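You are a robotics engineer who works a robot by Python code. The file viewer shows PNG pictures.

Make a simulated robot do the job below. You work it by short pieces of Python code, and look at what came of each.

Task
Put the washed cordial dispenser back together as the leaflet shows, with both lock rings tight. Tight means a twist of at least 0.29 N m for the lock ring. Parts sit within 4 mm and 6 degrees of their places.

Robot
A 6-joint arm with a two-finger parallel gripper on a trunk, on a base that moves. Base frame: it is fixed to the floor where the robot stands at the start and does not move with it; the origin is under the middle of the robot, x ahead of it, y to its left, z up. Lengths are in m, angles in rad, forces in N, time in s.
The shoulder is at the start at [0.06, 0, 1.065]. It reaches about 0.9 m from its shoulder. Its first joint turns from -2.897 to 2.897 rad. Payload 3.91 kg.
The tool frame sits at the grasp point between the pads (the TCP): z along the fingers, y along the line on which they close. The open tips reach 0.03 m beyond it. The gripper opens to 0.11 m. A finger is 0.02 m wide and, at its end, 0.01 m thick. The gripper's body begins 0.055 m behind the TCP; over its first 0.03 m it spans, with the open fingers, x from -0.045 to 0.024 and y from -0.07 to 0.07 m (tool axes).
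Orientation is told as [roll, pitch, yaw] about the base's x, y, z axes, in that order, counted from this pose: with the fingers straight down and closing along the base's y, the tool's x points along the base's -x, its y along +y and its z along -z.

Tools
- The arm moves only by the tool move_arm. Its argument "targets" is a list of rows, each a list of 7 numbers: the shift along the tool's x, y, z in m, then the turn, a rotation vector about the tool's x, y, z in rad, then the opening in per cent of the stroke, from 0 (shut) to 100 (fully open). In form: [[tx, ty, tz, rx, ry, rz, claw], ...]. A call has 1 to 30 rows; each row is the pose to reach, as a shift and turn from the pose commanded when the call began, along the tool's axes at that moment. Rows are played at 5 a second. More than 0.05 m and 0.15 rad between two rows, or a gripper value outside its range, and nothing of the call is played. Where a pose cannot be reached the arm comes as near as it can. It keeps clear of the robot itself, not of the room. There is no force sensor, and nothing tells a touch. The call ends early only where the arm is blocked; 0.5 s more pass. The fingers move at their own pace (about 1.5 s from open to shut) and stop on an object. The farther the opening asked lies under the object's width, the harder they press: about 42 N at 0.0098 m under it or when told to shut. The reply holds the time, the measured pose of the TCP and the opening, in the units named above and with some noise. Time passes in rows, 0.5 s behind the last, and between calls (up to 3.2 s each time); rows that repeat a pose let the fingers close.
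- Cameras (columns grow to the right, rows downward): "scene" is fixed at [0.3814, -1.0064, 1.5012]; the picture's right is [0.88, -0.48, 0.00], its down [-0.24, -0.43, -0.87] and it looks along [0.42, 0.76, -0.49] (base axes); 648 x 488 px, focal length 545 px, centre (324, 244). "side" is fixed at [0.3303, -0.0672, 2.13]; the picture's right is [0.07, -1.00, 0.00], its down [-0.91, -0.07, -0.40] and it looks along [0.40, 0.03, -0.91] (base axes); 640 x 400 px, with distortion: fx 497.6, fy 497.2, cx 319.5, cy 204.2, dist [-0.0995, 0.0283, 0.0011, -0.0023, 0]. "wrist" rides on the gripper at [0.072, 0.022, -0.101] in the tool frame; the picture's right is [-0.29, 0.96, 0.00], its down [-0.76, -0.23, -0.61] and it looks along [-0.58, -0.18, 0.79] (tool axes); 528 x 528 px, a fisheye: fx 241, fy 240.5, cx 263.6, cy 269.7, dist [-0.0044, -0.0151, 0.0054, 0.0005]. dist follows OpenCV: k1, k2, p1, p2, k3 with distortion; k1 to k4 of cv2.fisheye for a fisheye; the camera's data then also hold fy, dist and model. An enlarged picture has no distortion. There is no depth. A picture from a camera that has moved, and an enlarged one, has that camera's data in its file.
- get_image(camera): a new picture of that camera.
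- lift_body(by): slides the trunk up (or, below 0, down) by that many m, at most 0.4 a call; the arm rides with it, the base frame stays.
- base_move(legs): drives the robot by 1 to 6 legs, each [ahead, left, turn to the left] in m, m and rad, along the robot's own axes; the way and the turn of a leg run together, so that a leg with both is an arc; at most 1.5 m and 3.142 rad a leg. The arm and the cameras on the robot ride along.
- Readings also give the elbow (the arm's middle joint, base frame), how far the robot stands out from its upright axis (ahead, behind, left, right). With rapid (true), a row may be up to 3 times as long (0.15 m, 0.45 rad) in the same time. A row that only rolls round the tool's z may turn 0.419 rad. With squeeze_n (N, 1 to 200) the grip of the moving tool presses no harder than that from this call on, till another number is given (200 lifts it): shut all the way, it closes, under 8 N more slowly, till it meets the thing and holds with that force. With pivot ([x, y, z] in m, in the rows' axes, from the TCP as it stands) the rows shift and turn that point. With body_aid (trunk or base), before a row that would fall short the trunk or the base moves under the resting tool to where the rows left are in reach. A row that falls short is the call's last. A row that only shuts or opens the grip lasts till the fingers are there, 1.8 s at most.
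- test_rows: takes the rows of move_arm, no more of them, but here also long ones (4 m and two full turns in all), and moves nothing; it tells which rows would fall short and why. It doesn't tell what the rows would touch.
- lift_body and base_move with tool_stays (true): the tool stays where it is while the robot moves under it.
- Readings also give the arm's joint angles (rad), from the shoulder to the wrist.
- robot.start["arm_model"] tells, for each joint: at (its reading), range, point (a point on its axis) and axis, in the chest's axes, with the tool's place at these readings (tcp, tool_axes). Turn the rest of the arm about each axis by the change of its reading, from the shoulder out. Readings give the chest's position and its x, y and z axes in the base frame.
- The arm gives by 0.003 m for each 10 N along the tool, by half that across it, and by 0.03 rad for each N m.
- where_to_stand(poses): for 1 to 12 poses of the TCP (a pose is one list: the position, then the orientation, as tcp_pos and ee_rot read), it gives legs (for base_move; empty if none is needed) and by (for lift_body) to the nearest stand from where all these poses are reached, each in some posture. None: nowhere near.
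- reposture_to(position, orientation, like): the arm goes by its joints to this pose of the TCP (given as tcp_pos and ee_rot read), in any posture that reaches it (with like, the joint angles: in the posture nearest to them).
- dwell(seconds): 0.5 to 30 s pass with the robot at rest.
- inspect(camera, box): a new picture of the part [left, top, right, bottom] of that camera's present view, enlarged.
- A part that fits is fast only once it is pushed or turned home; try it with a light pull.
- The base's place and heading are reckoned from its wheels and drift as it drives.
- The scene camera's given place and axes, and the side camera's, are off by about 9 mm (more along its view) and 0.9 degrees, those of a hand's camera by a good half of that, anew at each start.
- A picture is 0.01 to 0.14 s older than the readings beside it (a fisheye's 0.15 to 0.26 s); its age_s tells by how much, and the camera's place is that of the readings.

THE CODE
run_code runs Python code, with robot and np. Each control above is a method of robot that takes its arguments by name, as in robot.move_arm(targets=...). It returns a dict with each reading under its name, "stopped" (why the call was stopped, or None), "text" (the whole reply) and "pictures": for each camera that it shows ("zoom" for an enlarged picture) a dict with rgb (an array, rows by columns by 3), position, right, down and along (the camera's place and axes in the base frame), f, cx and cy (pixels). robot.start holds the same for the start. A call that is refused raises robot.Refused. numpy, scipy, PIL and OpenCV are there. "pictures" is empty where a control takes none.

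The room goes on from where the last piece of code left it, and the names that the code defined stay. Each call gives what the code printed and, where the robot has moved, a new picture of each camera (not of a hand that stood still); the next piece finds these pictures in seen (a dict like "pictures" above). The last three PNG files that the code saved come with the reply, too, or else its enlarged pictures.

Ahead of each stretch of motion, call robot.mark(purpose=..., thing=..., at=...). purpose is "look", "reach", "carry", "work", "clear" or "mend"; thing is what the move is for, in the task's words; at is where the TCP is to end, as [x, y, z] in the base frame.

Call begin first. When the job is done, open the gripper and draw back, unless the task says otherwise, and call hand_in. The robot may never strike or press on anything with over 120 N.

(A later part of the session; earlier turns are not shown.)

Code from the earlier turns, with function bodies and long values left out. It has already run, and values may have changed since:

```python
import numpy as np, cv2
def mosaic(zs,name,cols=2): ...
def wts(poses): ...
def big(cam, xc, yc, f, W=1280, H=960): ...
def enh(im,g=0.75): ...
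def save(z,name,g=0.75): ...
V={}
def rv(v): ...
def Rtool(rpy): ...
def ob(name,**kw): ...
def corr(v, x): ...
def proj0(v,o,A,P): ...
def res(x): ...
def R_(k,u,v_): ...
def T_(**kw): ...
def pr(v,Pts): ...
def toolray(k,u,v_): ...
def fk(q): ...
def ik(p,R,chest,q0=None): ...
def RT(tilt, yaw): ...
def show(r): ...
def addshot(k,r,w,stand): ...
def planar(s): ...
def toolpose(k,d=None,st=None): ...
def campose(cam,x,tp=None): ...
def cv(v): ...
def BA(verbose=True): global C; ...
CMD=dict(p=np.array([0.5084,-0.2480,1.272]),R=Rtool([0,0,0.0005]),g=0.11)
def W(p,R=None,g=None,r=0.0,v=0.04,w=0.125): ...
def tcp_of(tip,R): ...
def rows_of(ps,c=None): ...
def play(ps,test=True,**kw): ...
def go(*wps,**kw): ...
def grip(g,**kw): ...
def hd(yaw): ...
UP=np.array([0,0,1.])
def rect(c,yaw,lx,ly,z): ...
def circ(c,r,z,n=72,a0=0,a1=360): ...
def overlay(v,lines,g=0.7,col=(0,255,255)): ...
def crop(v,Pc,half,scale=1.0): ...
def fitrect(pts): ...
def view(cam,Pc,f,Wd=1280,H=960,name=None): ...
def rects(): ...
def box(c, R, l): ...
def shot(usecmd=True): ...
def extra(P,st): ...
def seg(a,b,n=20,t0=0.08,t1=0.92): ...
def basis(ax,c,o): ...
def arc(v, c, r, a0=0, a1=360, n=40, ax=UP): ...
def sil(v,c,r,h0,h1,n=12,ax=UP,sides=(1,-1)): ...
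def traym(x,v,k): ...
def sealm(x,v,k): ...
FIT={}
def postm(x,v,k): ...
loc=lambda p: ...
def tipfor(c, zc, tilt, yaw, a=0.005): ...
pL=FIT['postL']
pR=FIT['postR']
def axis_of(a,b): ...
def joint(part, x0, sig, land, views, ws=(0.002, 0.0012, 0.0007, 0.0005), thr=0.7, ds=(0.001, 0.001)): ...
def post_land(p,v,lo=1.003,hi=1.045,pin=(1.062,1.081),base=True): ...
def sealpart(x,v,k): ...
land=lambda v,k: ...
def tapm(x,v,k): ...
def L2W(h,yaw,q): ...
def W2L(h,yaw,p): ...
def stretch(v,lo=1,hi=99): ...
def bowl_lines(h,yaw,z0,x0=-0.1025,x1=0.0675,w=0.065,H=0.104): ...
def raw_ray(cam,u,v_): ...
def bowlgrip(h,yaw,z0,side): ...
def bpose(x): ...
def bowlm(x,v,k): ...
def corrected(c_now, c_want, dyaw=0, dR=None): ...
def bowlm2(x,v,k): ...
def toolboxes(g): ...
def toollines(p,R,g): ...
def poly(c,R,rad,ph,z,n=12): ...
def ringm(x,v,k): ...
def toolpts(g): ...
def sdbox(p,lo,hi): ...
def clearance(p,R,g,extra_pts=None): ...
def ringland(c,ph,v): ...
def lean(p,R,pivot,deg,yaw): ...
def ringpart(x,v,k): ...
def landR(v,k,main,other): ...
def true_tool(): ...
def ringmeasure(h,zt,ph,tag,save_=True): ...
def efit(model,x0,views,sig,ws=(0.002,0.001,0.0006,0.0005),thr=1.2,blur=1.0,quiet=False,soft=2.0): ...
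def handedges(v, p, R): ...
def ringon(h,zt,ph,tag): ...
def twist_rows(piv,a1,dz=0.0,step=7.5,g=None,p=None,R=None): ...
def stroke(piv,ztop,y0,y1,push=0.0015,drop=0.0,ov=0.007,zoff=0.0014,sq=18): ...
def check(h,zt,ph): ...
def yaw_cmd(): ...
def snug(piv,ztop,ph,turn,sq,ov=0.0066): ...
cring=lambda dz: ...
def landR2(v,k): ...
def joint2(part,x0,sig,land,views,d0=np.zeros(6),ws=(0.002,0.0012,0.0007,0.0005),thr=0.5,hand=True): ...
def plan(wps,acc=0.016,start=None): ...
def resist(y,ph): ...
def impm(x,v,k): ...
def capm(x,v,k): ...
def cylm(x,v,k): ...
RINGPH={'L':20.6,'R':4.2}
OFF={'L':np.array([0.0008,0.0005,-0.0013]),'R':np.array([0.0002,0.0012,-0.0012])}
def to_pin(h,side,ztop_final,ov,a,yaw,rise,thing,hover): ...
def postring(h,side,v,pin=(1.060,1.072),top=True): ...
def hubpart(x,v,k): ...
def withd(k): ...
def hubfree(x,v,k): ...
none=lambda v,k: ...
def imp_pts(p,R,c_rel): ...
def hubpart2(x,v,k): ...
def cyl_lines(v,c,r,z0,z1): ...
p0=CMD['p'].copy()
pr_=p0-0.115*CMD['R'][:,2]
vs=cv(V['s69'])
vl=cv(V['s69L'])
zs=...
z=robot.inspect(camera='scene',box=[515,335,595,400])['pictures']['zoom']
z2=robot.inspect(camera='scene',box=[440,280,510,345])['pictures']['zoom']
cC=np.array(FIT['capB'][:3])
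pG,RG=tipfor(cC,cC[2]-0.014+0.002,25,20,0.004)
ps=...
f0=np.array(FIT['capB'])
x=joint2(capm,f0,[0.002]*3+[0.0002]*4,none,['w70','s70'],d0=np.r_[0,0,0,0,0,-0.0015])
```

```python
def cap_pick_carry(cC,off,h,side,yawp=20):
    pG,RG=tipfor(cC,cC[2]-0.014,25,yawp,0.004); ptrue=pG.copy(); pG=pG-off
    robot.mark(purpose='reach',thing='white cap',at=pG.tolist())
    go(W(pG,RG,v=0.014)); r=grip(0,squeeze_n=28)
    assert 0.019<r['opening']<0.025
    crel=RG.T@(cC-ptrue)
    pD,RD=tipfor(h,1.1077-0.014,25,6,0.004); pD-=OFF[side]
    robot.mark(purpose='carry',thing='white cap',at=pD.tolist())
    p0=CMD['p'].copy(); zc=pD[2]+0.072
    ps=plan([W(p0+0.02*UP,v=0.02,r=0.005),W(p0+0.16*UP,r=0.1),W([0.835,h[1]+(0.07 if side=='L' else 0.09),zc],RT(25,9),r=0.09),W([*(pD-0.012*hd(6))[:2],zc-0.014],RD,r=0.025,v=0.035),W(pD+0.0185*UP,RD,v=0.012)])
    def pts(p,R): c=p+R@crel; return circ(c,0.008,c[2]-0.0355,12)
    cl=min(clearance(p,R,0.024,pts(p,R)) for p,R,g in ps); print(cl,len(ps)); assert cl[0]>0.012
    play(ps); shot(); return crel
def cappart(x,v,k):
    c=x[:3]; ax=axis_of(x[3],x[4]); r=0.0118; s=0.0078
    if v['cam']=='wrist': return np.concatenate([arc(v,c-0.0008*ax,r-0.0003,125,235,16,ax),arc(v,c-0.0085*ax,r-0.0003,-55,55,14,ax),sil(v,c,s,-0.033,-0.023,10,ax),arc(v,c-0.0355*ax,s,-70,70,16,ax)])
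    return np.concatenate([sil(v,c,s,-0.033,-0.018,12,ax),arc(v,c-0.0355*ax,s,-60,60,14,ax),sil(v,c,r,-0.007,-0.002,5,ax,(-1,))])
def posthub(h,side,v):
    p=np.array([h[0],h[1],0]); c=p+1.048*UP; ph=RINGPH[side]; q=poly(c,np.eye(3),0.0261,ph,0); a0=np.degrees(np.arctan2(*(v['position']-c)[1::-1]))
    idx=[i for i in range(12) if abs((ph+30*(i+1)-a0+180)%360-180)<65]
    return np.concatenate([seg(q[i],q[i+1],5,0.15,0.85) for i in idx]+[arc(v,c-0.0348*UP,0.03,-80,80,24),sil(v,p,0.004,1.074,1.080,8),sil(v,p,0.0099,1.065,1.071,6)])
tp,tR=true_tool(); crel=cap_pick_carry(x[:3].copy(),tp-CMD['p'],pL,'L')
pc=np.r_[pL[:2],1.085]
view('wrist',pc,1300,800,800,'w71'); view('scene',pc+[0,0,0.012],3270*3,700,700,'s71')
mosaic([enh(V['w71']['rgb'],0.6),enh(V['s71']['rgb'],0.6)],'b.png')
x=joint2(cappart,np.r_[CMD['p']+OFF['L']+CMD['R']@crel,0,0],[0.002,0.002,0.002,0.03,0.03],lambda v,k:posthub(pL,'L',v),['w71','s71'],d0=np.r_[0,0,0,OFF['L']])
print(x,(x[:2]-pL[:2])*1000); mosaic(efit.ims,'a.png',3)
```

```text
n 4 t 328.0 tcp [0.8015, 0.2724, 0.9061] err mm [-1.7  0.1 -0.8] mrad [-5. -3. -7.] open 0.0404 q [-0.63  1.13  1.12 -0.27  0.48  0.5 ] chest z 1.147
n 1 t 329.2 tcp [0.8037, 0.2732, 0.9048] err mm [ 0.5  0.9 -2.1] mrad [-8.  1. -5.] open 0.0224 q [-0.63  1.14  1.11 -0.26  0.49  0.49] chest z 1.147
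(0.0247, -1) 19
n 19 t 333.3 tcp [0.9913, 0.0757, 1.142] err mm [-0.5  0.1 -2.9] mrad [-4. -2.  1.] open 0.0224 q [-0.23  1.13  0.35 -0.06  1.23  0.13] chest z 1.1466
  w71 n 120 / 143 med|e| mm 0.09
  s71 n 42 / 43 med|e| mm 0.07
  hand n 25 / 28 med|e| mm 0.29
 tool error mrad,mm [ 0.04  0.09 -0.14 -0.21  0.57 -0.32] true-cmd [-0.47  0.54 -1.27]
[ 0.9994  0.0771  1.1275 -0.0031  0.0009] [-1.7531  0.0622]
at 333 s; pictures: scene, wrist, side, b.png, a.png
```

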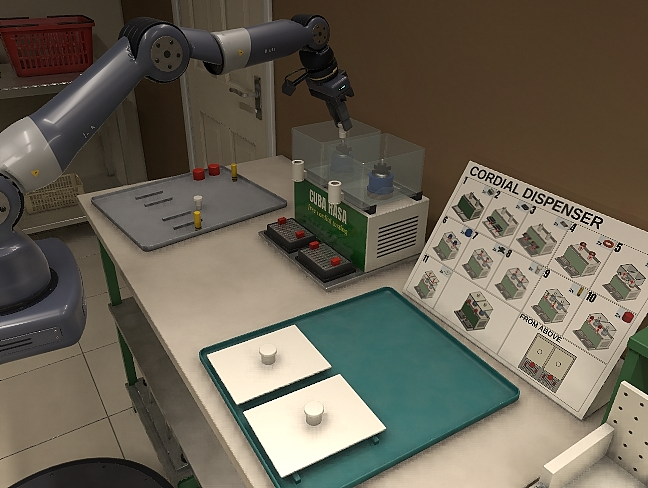

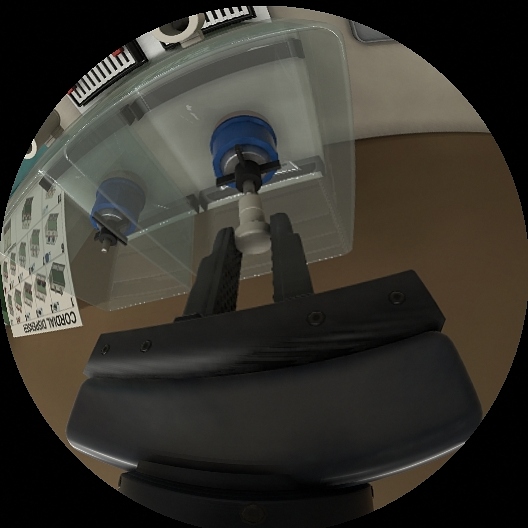

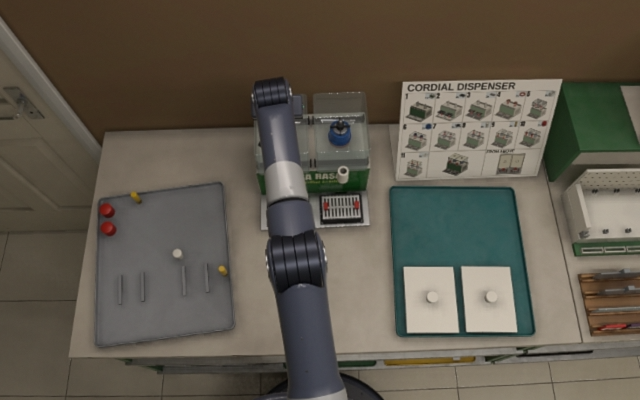

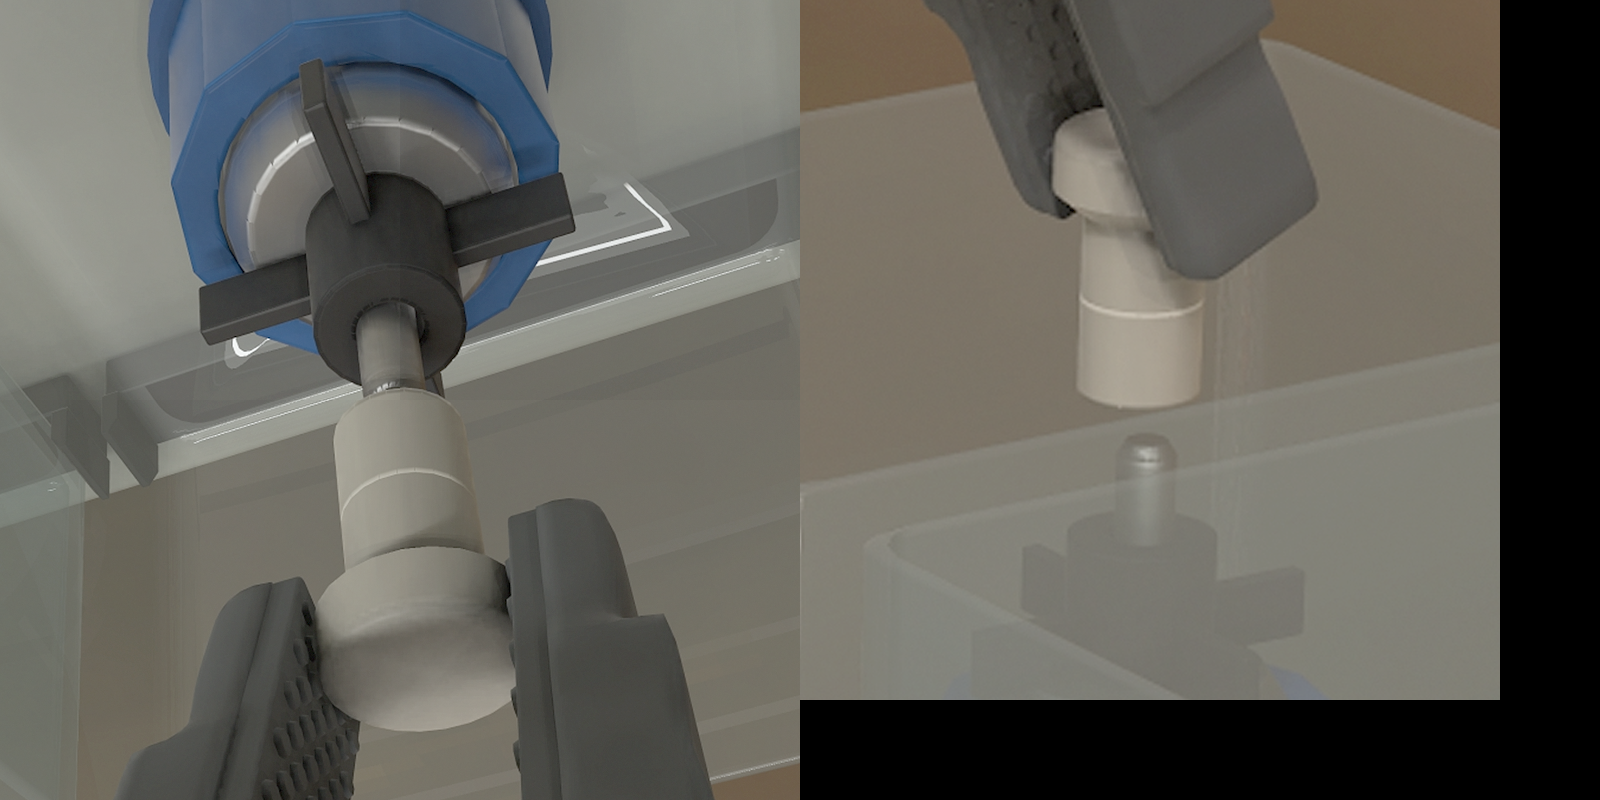

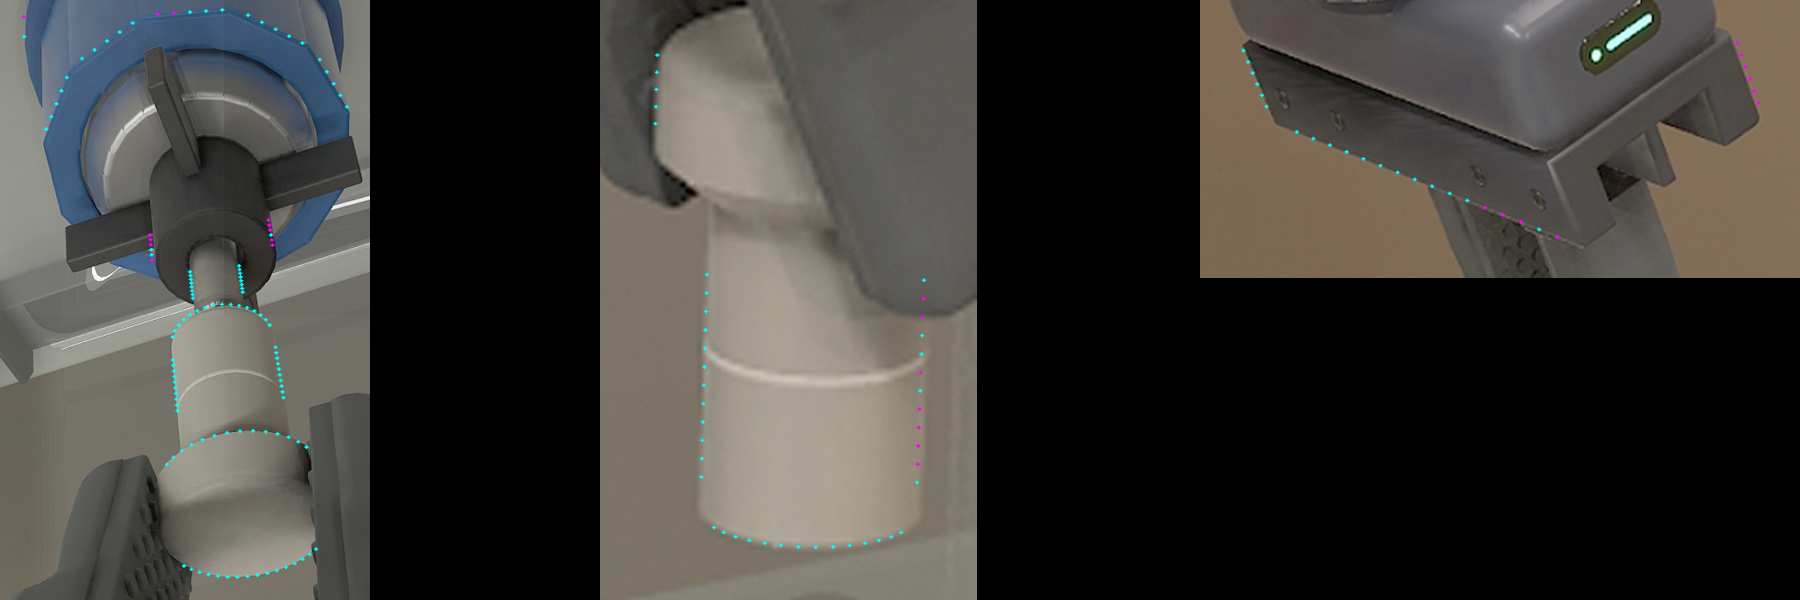

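```python
cB=np.array([0.9997,0.0770,1.1275])
p1,R1=corrected(cB,[pL[0],pL[1],1.1275-0.003]); pE=p1-(1.1245-1.1075)*UP
robot.mark(purpose='carry',thing='white cap',at=pE.tolist())
go(W(p1,R1,v=0.003),W(pE+0.005*UP,v=0.004))
shot()
view('wrist',pc,1300,800,800,'w72'); view('scene',pc+[0,0,0.005],3270*3,700,700,'s72')
mosaic([enh(V['w72']['rgb'],0.6),enh(V['s72']['rgb'],0.6)],'b.png')
```

```text
n 6 t 334.7 tcp [0.9922, 0.0762, 1.1318] err mm [-1.   0.6  1.9] mrad [-6. -6.  0.] open 0.0224 q [-0.23  1.14  0.37 -0.06  1.19  0.14] chest z 1.1466
at 335 s; pictures: scene, wrist, side, b.png
```

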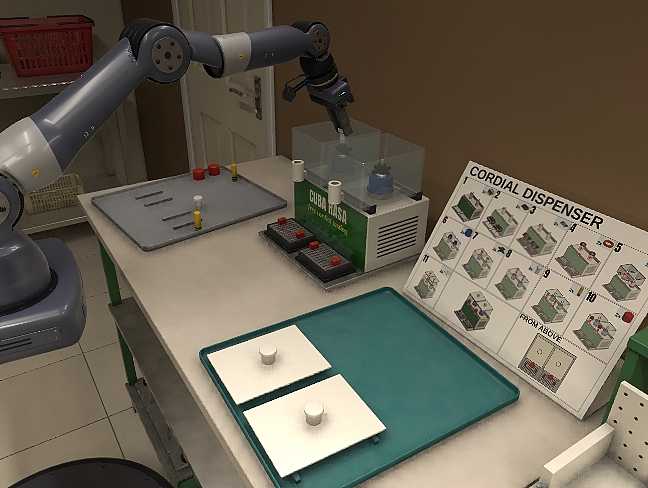

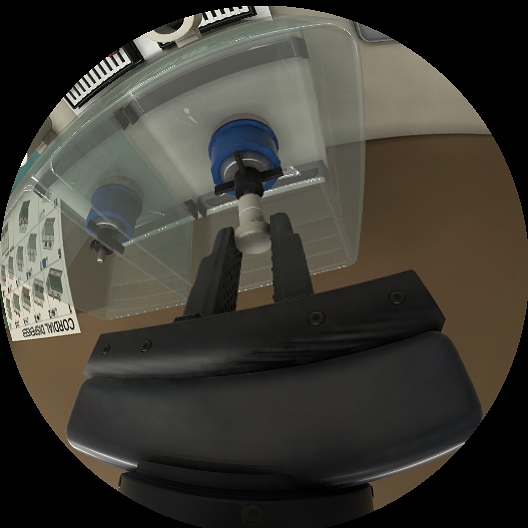

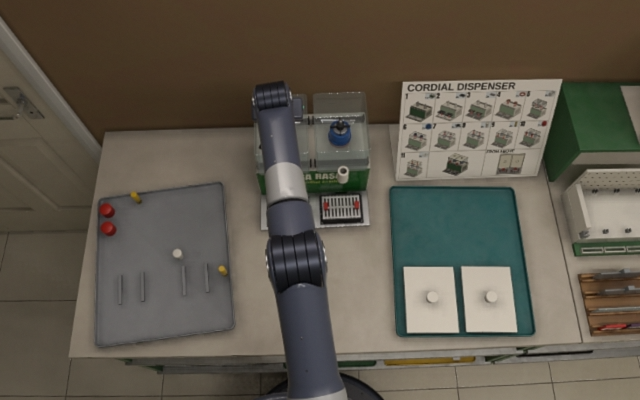

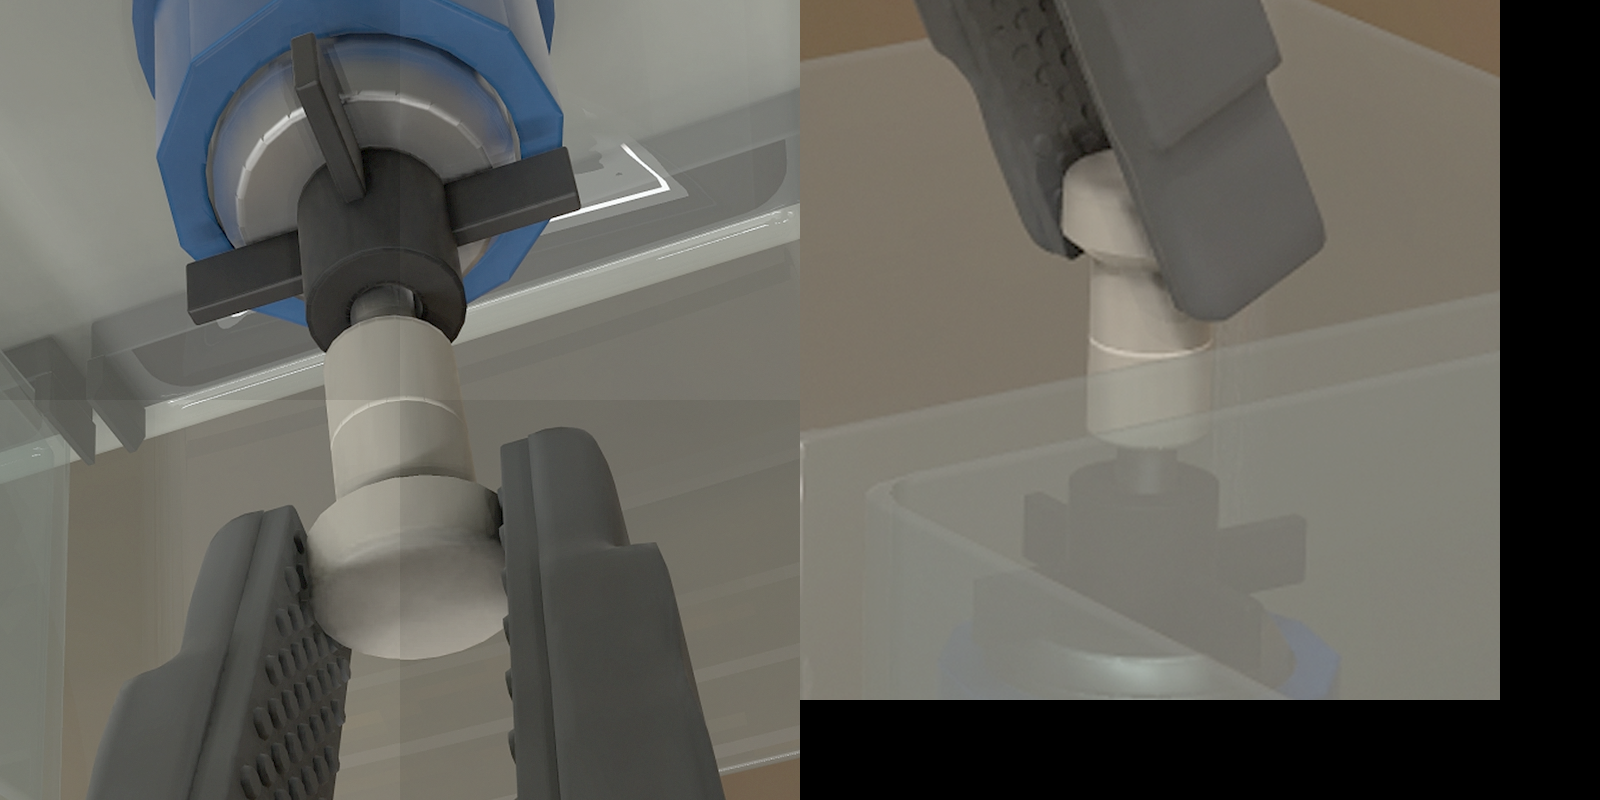

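```python
def posthub2(h,side,v):
    p=np.array([h[0],h[1],0]); c=p+1.048*UP; ph=RINGPH[side]; q=poly(c,np.eye(3),0.0261,ph,0); a0=np.degrees(np.arctan2(*(v['position']-c)[1::-1]))
    idx=[i for i in range(12) if abs((ph+30*(i+1)-a0+180)%360-180)<65]
    return np.concatenate([seg(q[i],q[i+1],5,0.15,0.85) for i in idx]+[arc(v,c-0.0348*UP,0.03,-80,80,24)])
x=joint2(cappart,np.r_[pL[:2],1.115,0,0],[0.001,0.001,0.002,0.03,0.03],lambda v,k:posthub2(pL,'L',v),['w72','s72'],d0=np.r_[0,0,0,0,0.0005,0.0005])
print(x,(x[:2]-pL[:2])*1000); mosaic(efit.ims,'a.png',3)
```

```text
w72 n 86 / 115 med|e| mm 0.09
  s72 n 43 / 43 med|e| mm 0.07
  hand n 22 / 28 med|e| mm 0.01
 tool error mrad,mm [ 0.04 -0.3  -0.03  0.21  0.83  0.18] true-cmd [-0.09  0.8   0.89]
[ 1.0011  0.0773  1.1149 -0.0002  0.0074] [-0.0768  0.322 ]
at 335 s; pictures: a.png
```

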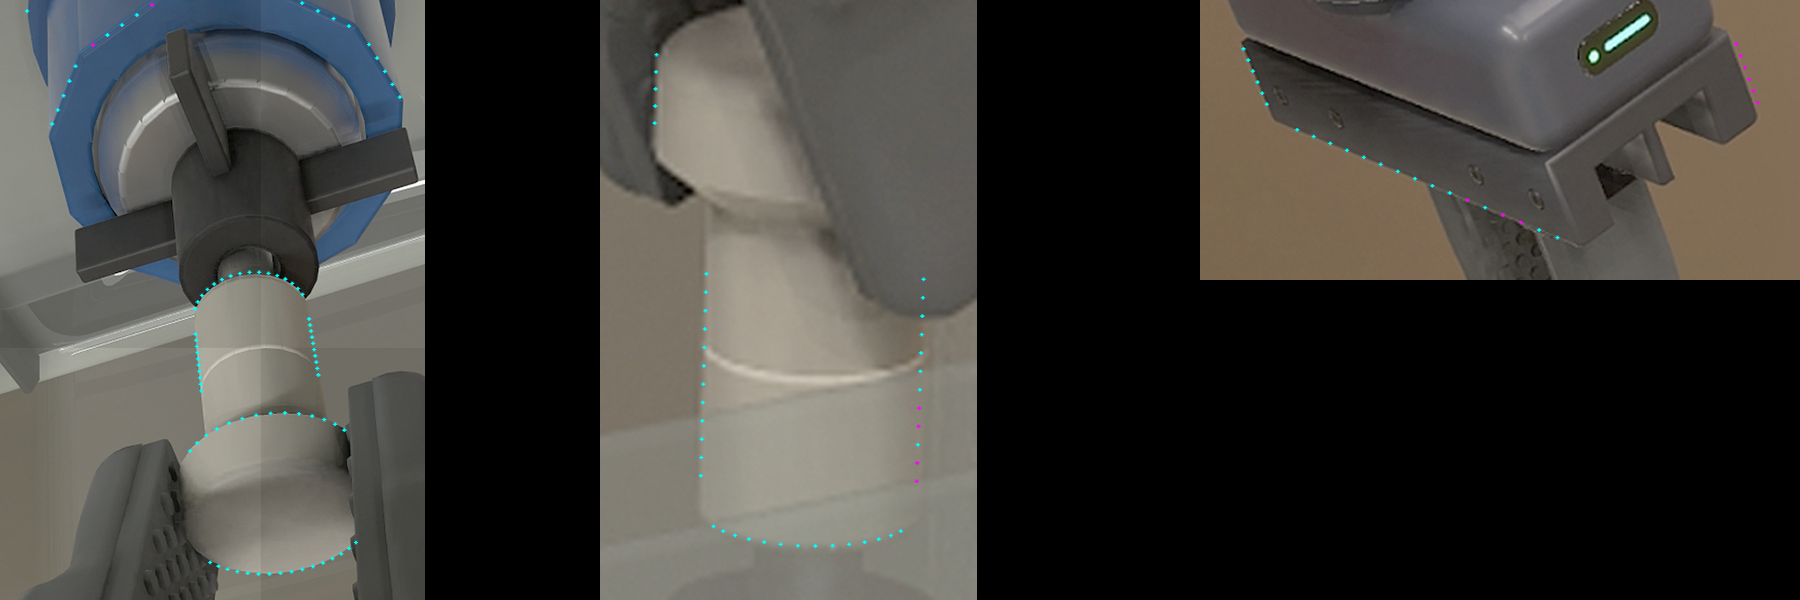

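```python
robot.mark(purpose='work',thing='white cap',at=(pE-0.003*UP).tolist())
go(W(CMD['p']-0.005*UP,v=0.002))
def capcheck(h,side,z0,n):
    shot(); pc=np.r_[h[:2],1.085]
    view('wrist',pc,1200,800,800,'w%d'%n); view('scene',pc+[0,0,0.005],3270*3,700,700,'s%d'%n)
    x=joint2(cappart,np.r_[h[:2],z0,0,0],[0.001,0.001,0.003,0.03,0.03],lambda v,k:posthub2(h,side,v),['w%d'%n,'s%d'%n],d0=np.r_[0,0,0,0,0.0005,0.0005],ws=(0.003,0.002,0.0012,0.0007,0.0005))
    print(x,(x[:2]-h[:2])*1000,'in hand',true_tool()[1].T@(x[:3]-true_tool()[0])); mosaic(efit.ims,'a.png',3)
    mosaic([enh(V['w%d'%n]['rgb'],0.6),enh(V['s%d'%n]['rgb'],0.6)],'b.png'); return x
x=capcheck(pL,'L',1.111,73)
```

```text
n 3 t 335.5 tcp [0.9915, 0.075, 1.1293] err mm [-1.7 -0.6  4.4] mrad [-3. -9.  4.] open 0.0224 q [-0.23  1.13  0.38 -0.06  1.18  0.14] chest z 1.1464
  w73 n 93 / 115 med|e| mm 0.10
  s73 n 42 / 43 med|e| mm 0.11
  hand n 22 / 28 med|e| mm 0.11
 tool error mrad,mm [ 0.25  0.21 -0.15 -0.06  1.01  2.61] true-cmd [-0.54  0.59  4.22]
[ 1.0009  0.0772  1.1131 -0.0054  0.0082] [-0.2884  0.2097] in hand [-0.0006  0.0002  0.018 ]
at 335 s; pictures: scene, wrist, side, a.png, b.png
```

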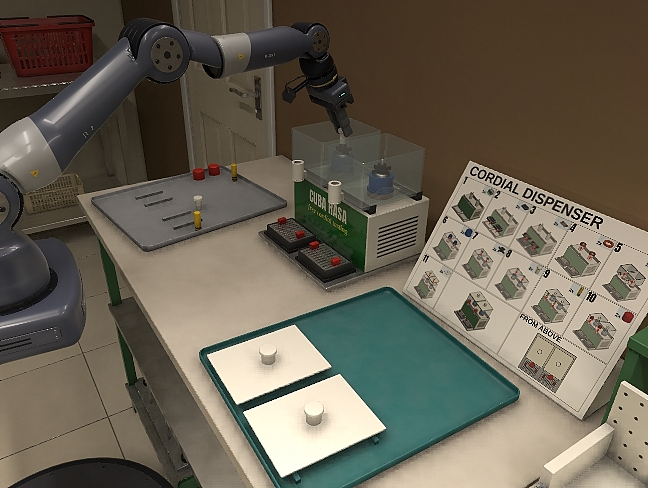

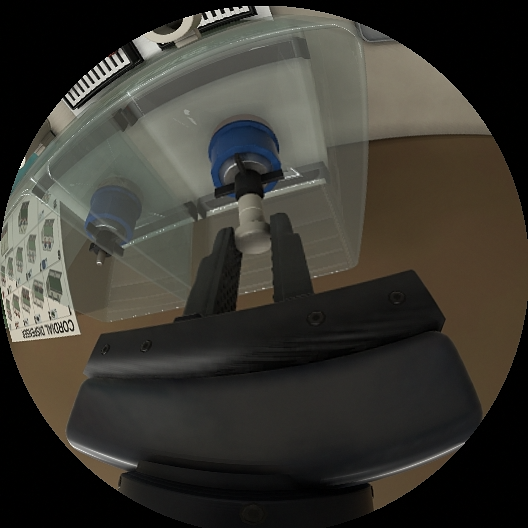

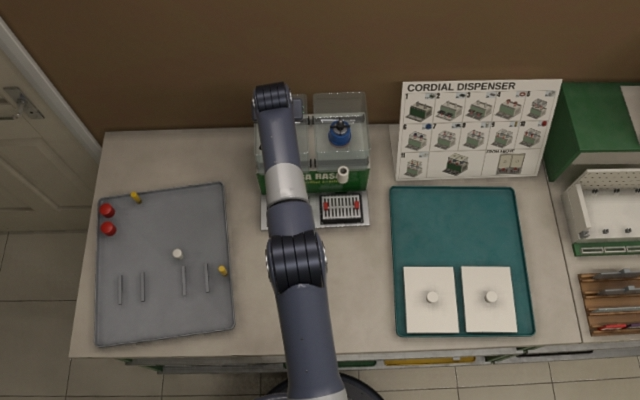

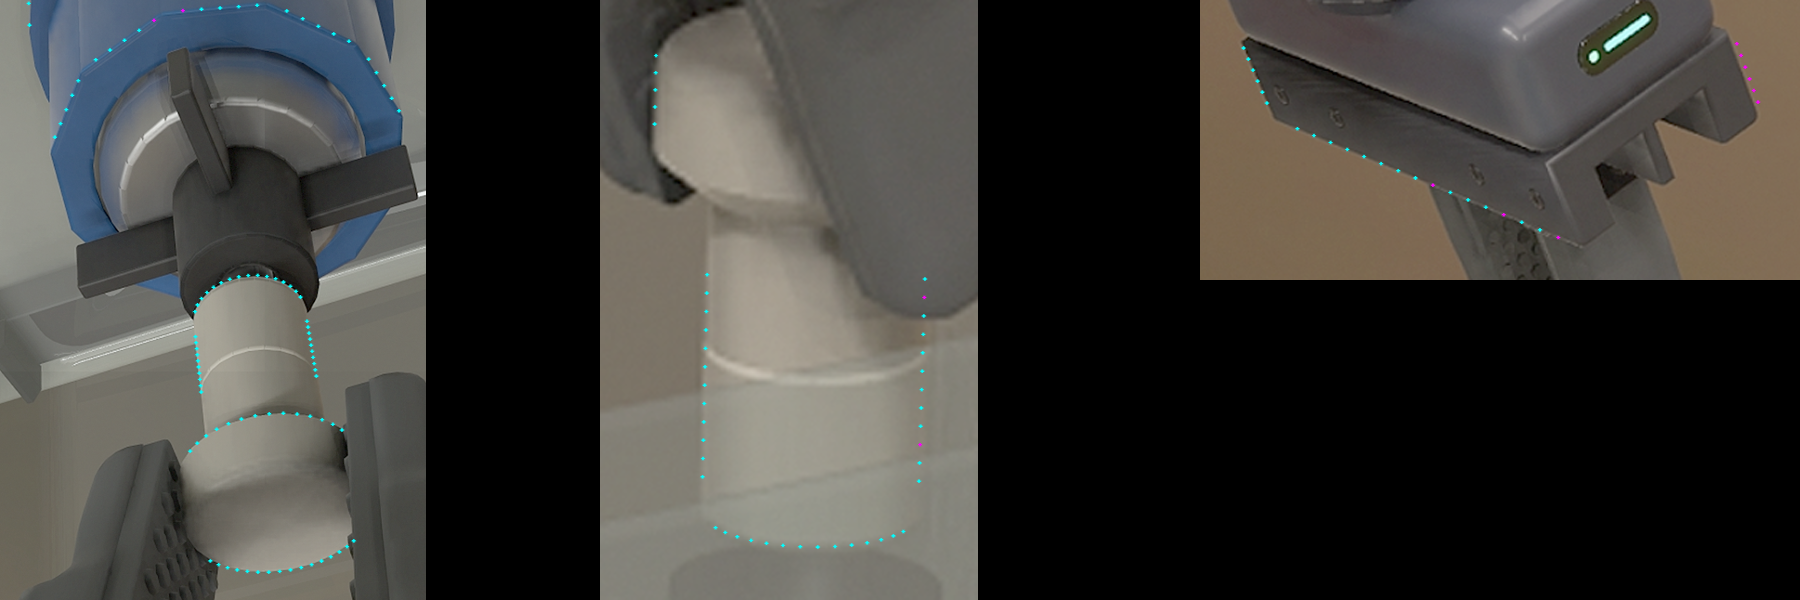

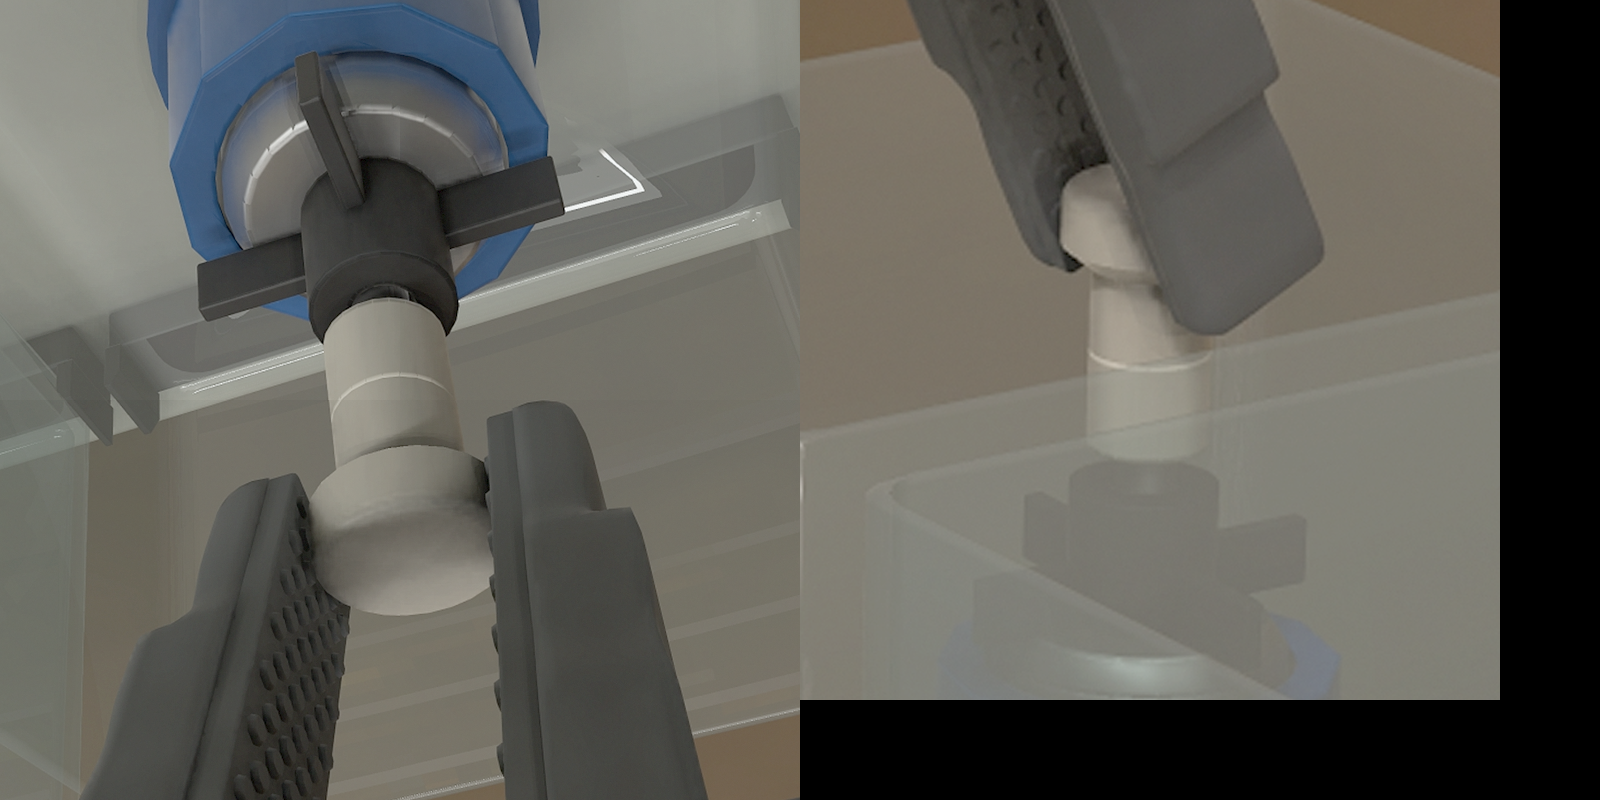

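```python
r=robot.get_image(camera='scene'); print(r['text'][:600])
x=capcheck(pL,'L',1.112,74)
```

```text
taken
  w74 n 93 / 115 med|e| mm 0.10
  s74 n 40 / 43 med|e| mm 0.09
  hand n 22 / 28 med|e| mm 0.11
 tool error mrad,mm [ 0.2   0.2  -0.12 -0.05  1.01  2.61] true-cmd [-0.54  0.59  4.22]
[ 1.0009  0.0772  1.1131 -0.0051  0.0088] [-0.2981  0.221 ] in hand [-0.0006  0.0002  0.018 ]
at 335 s; pictures: a.png, b.png
```

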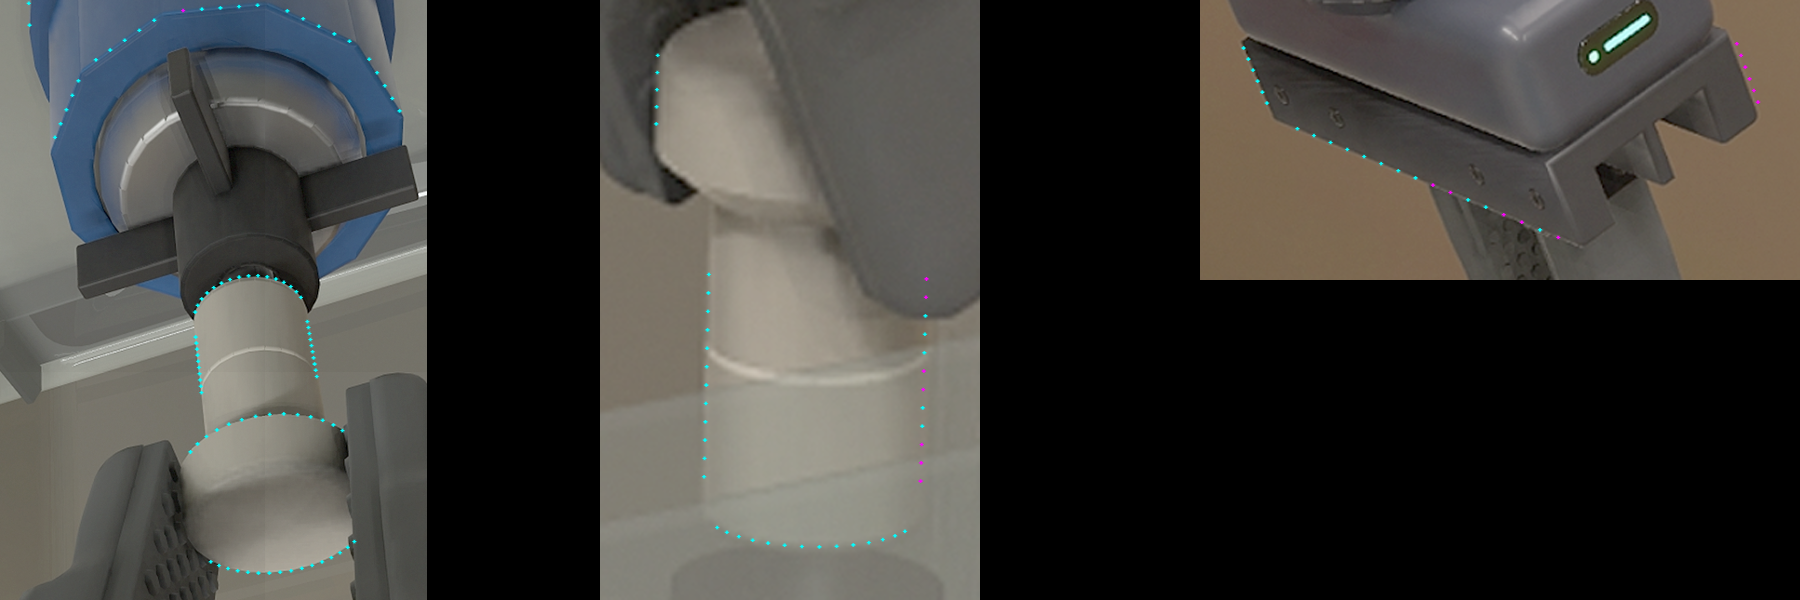

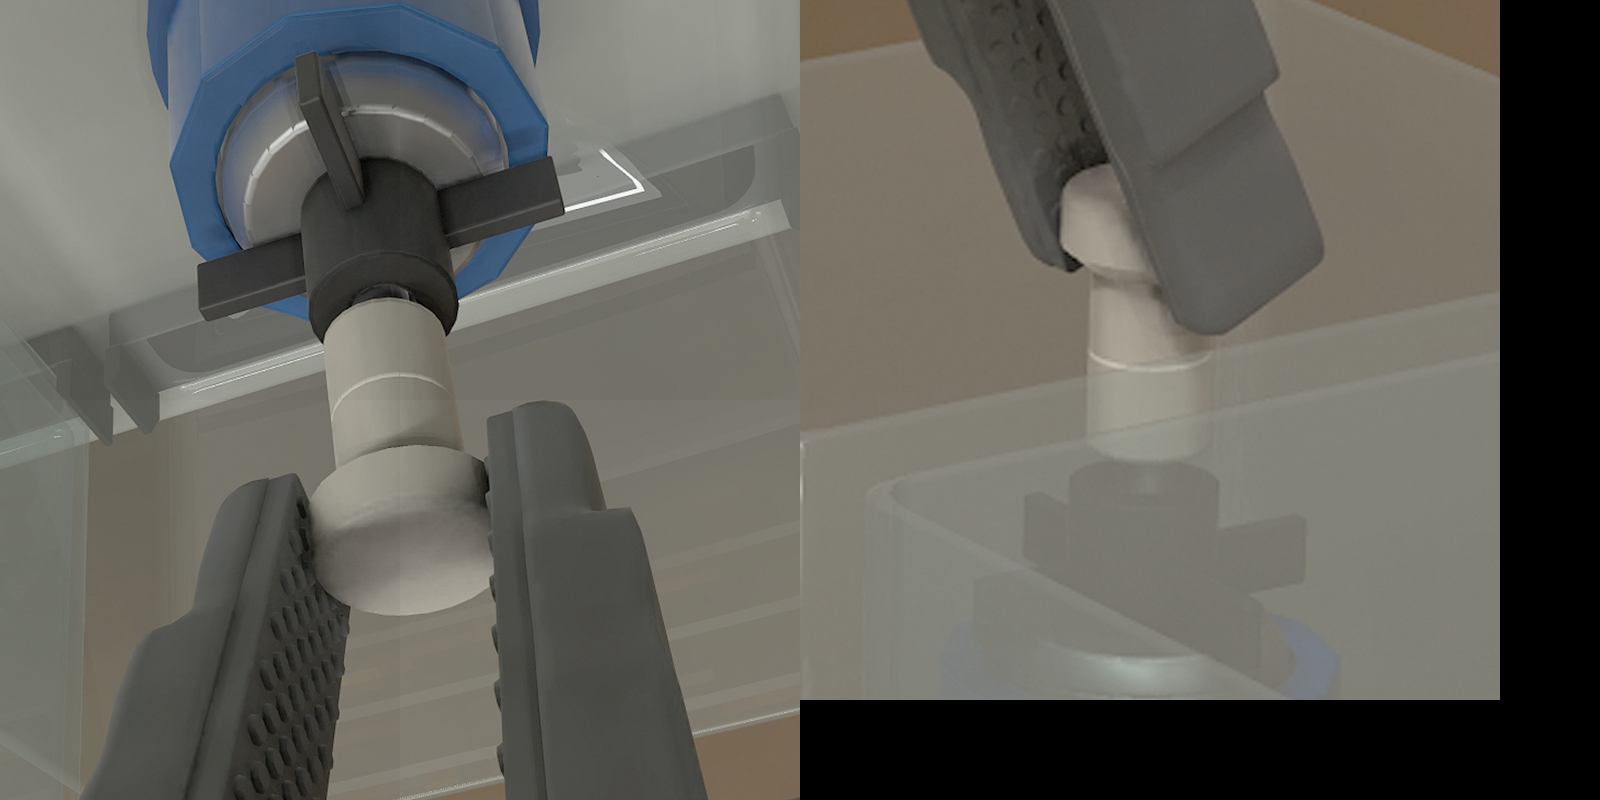

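```python
robot.mark(purpose='work',thing='white cap',at=(CMD['p']-0.005*UP).tolist())
go(W(CMD['p']-0.005*UP,v=0.002),squeeze_n=40)
x=capcheck(pL,'L',1.110,75)
```

```text
n 3 t 336.3 tcp [0.9919, 0.0755, 1.1236] err mm [-1.3 -0.1  3.7] mrad [-2. -8.  0.] open 0.0221 q [-0.23  1.13  0.4  -0.06  1.17  0.14] chest z 1.1463
  w75 n 89 / 115 med|e| mm 0.10
  s75 n 43 / 43 med|e| mm 0.07
  hand n 22 / 28 med|e| mm 0.06
 tool error mrad,mm [-0.1  -0.27 -0.02  0.01  0.85  2.28] true-cmd [-0.15  0.65  4.02]
[ 1.001   0.0773  1.1081 -0.0021  0.0053] [-0.1421  0.2719] in hand [-0.0004  0.0002  0.0177]
at 336 s; pictures: scene, wrist, side, a.png, b.png
```

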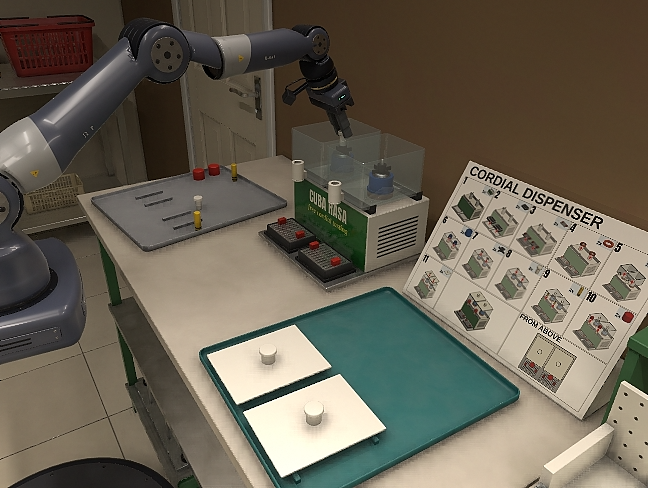

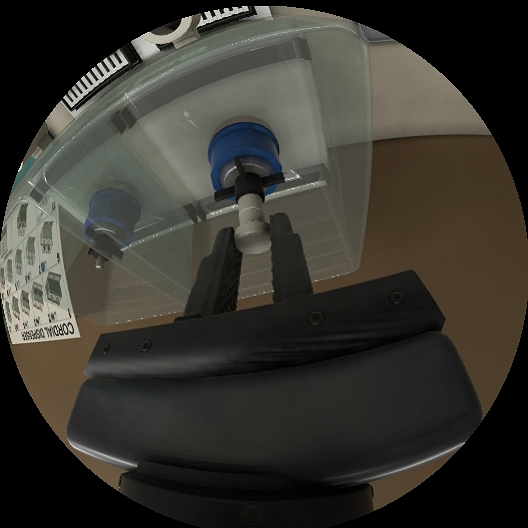

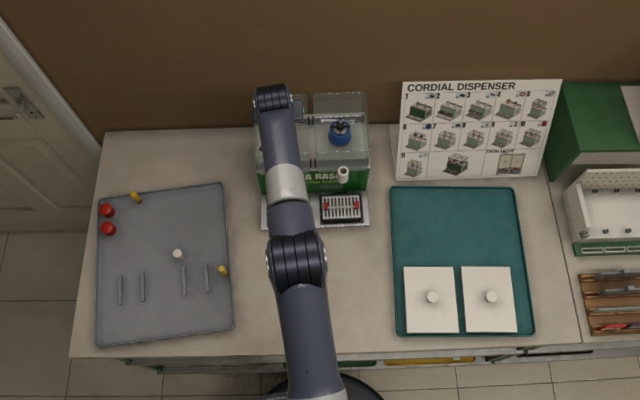

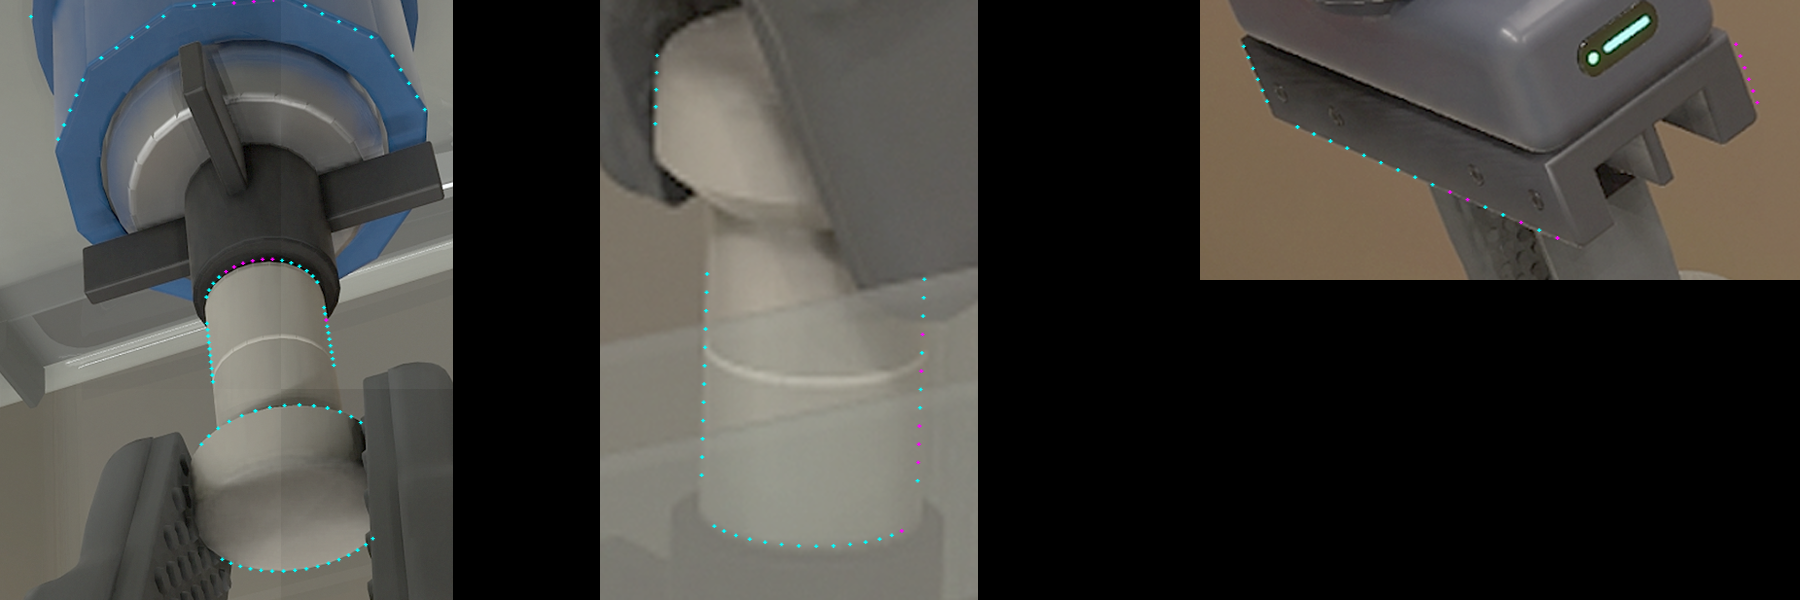

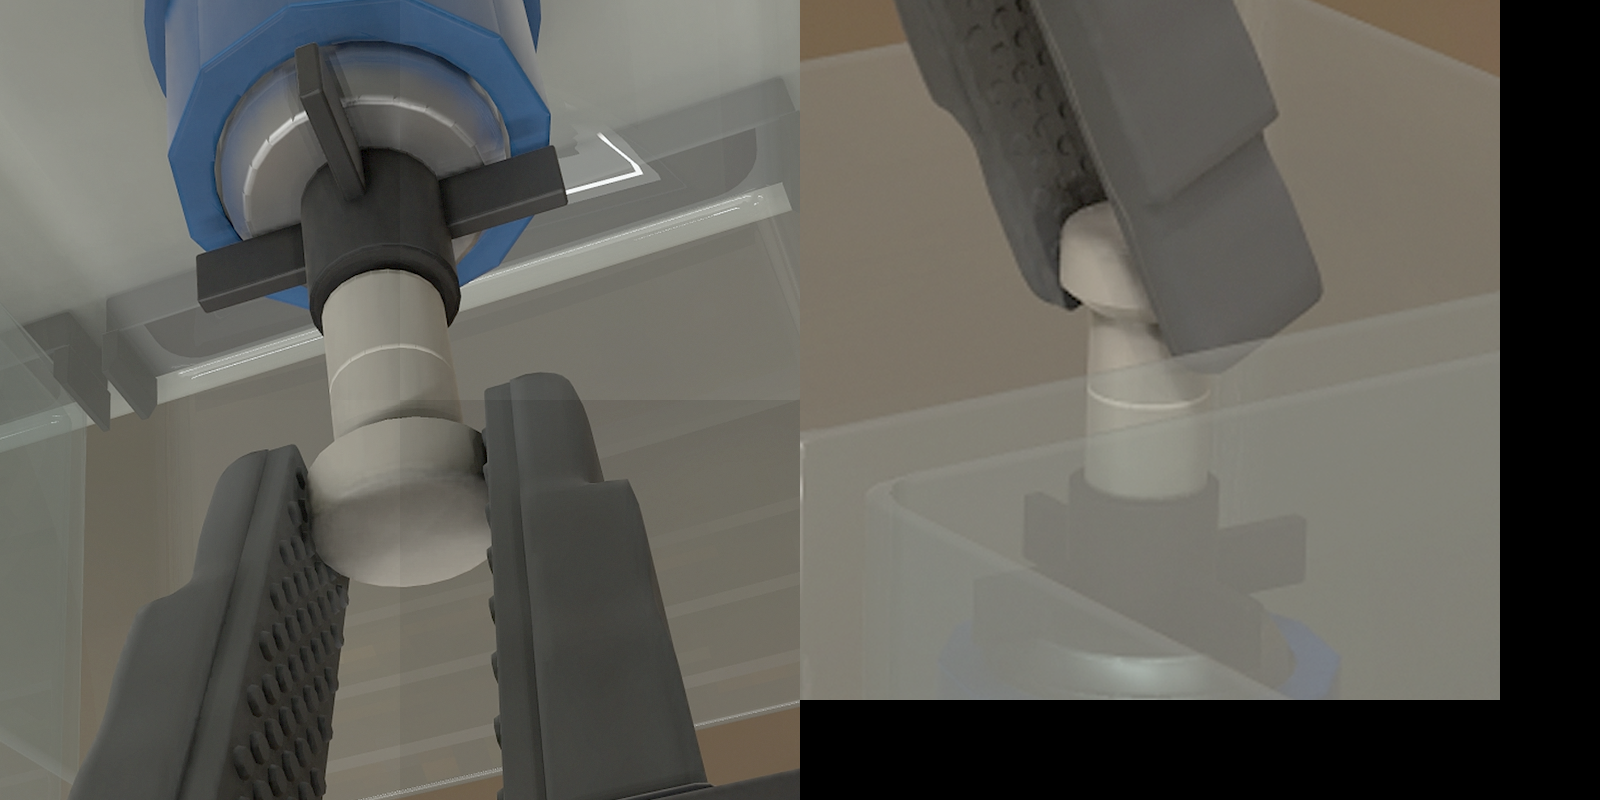

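```python
robot.mark(purpose='work',thing='white cap',at=(CMD['p']-0.0025*UP).tolist())
go(W(CMD['p']-0.0025*UP,v=0.002))
x=capcheck(pL,'L',1.1075,76)
```

```text
n 2 t 336.9 tcp [0.9918, 0.0754, 1.1234] err mm [-1.4 -0.2  6. ] mrad [  1. -12.   1.] open 0.0221 q [-0.23  1.13  0.4  -0.06  1.16  0.14] chest z 1.1464
  w76 n 86 / 115 med|e| mm 0.09
  s76 n 43 / 43 med|e| mm 0.06
  hand n 28 / 28 med|e| mm 0.30
 tool error mrad,mm [ 0.13 -0.15 -0.33 -0.96  0.69  4.1 ] true-cmd [-1.14  0.5   6.78]
[ 1.0008  0.0771  1.1079 -0.0082  0.0041] [-0.3822  0.1115] in hand [-0.0008  0.0001  0.0185]
at 337 s; pictures: scene, wrist, side, a.png, b.png
```

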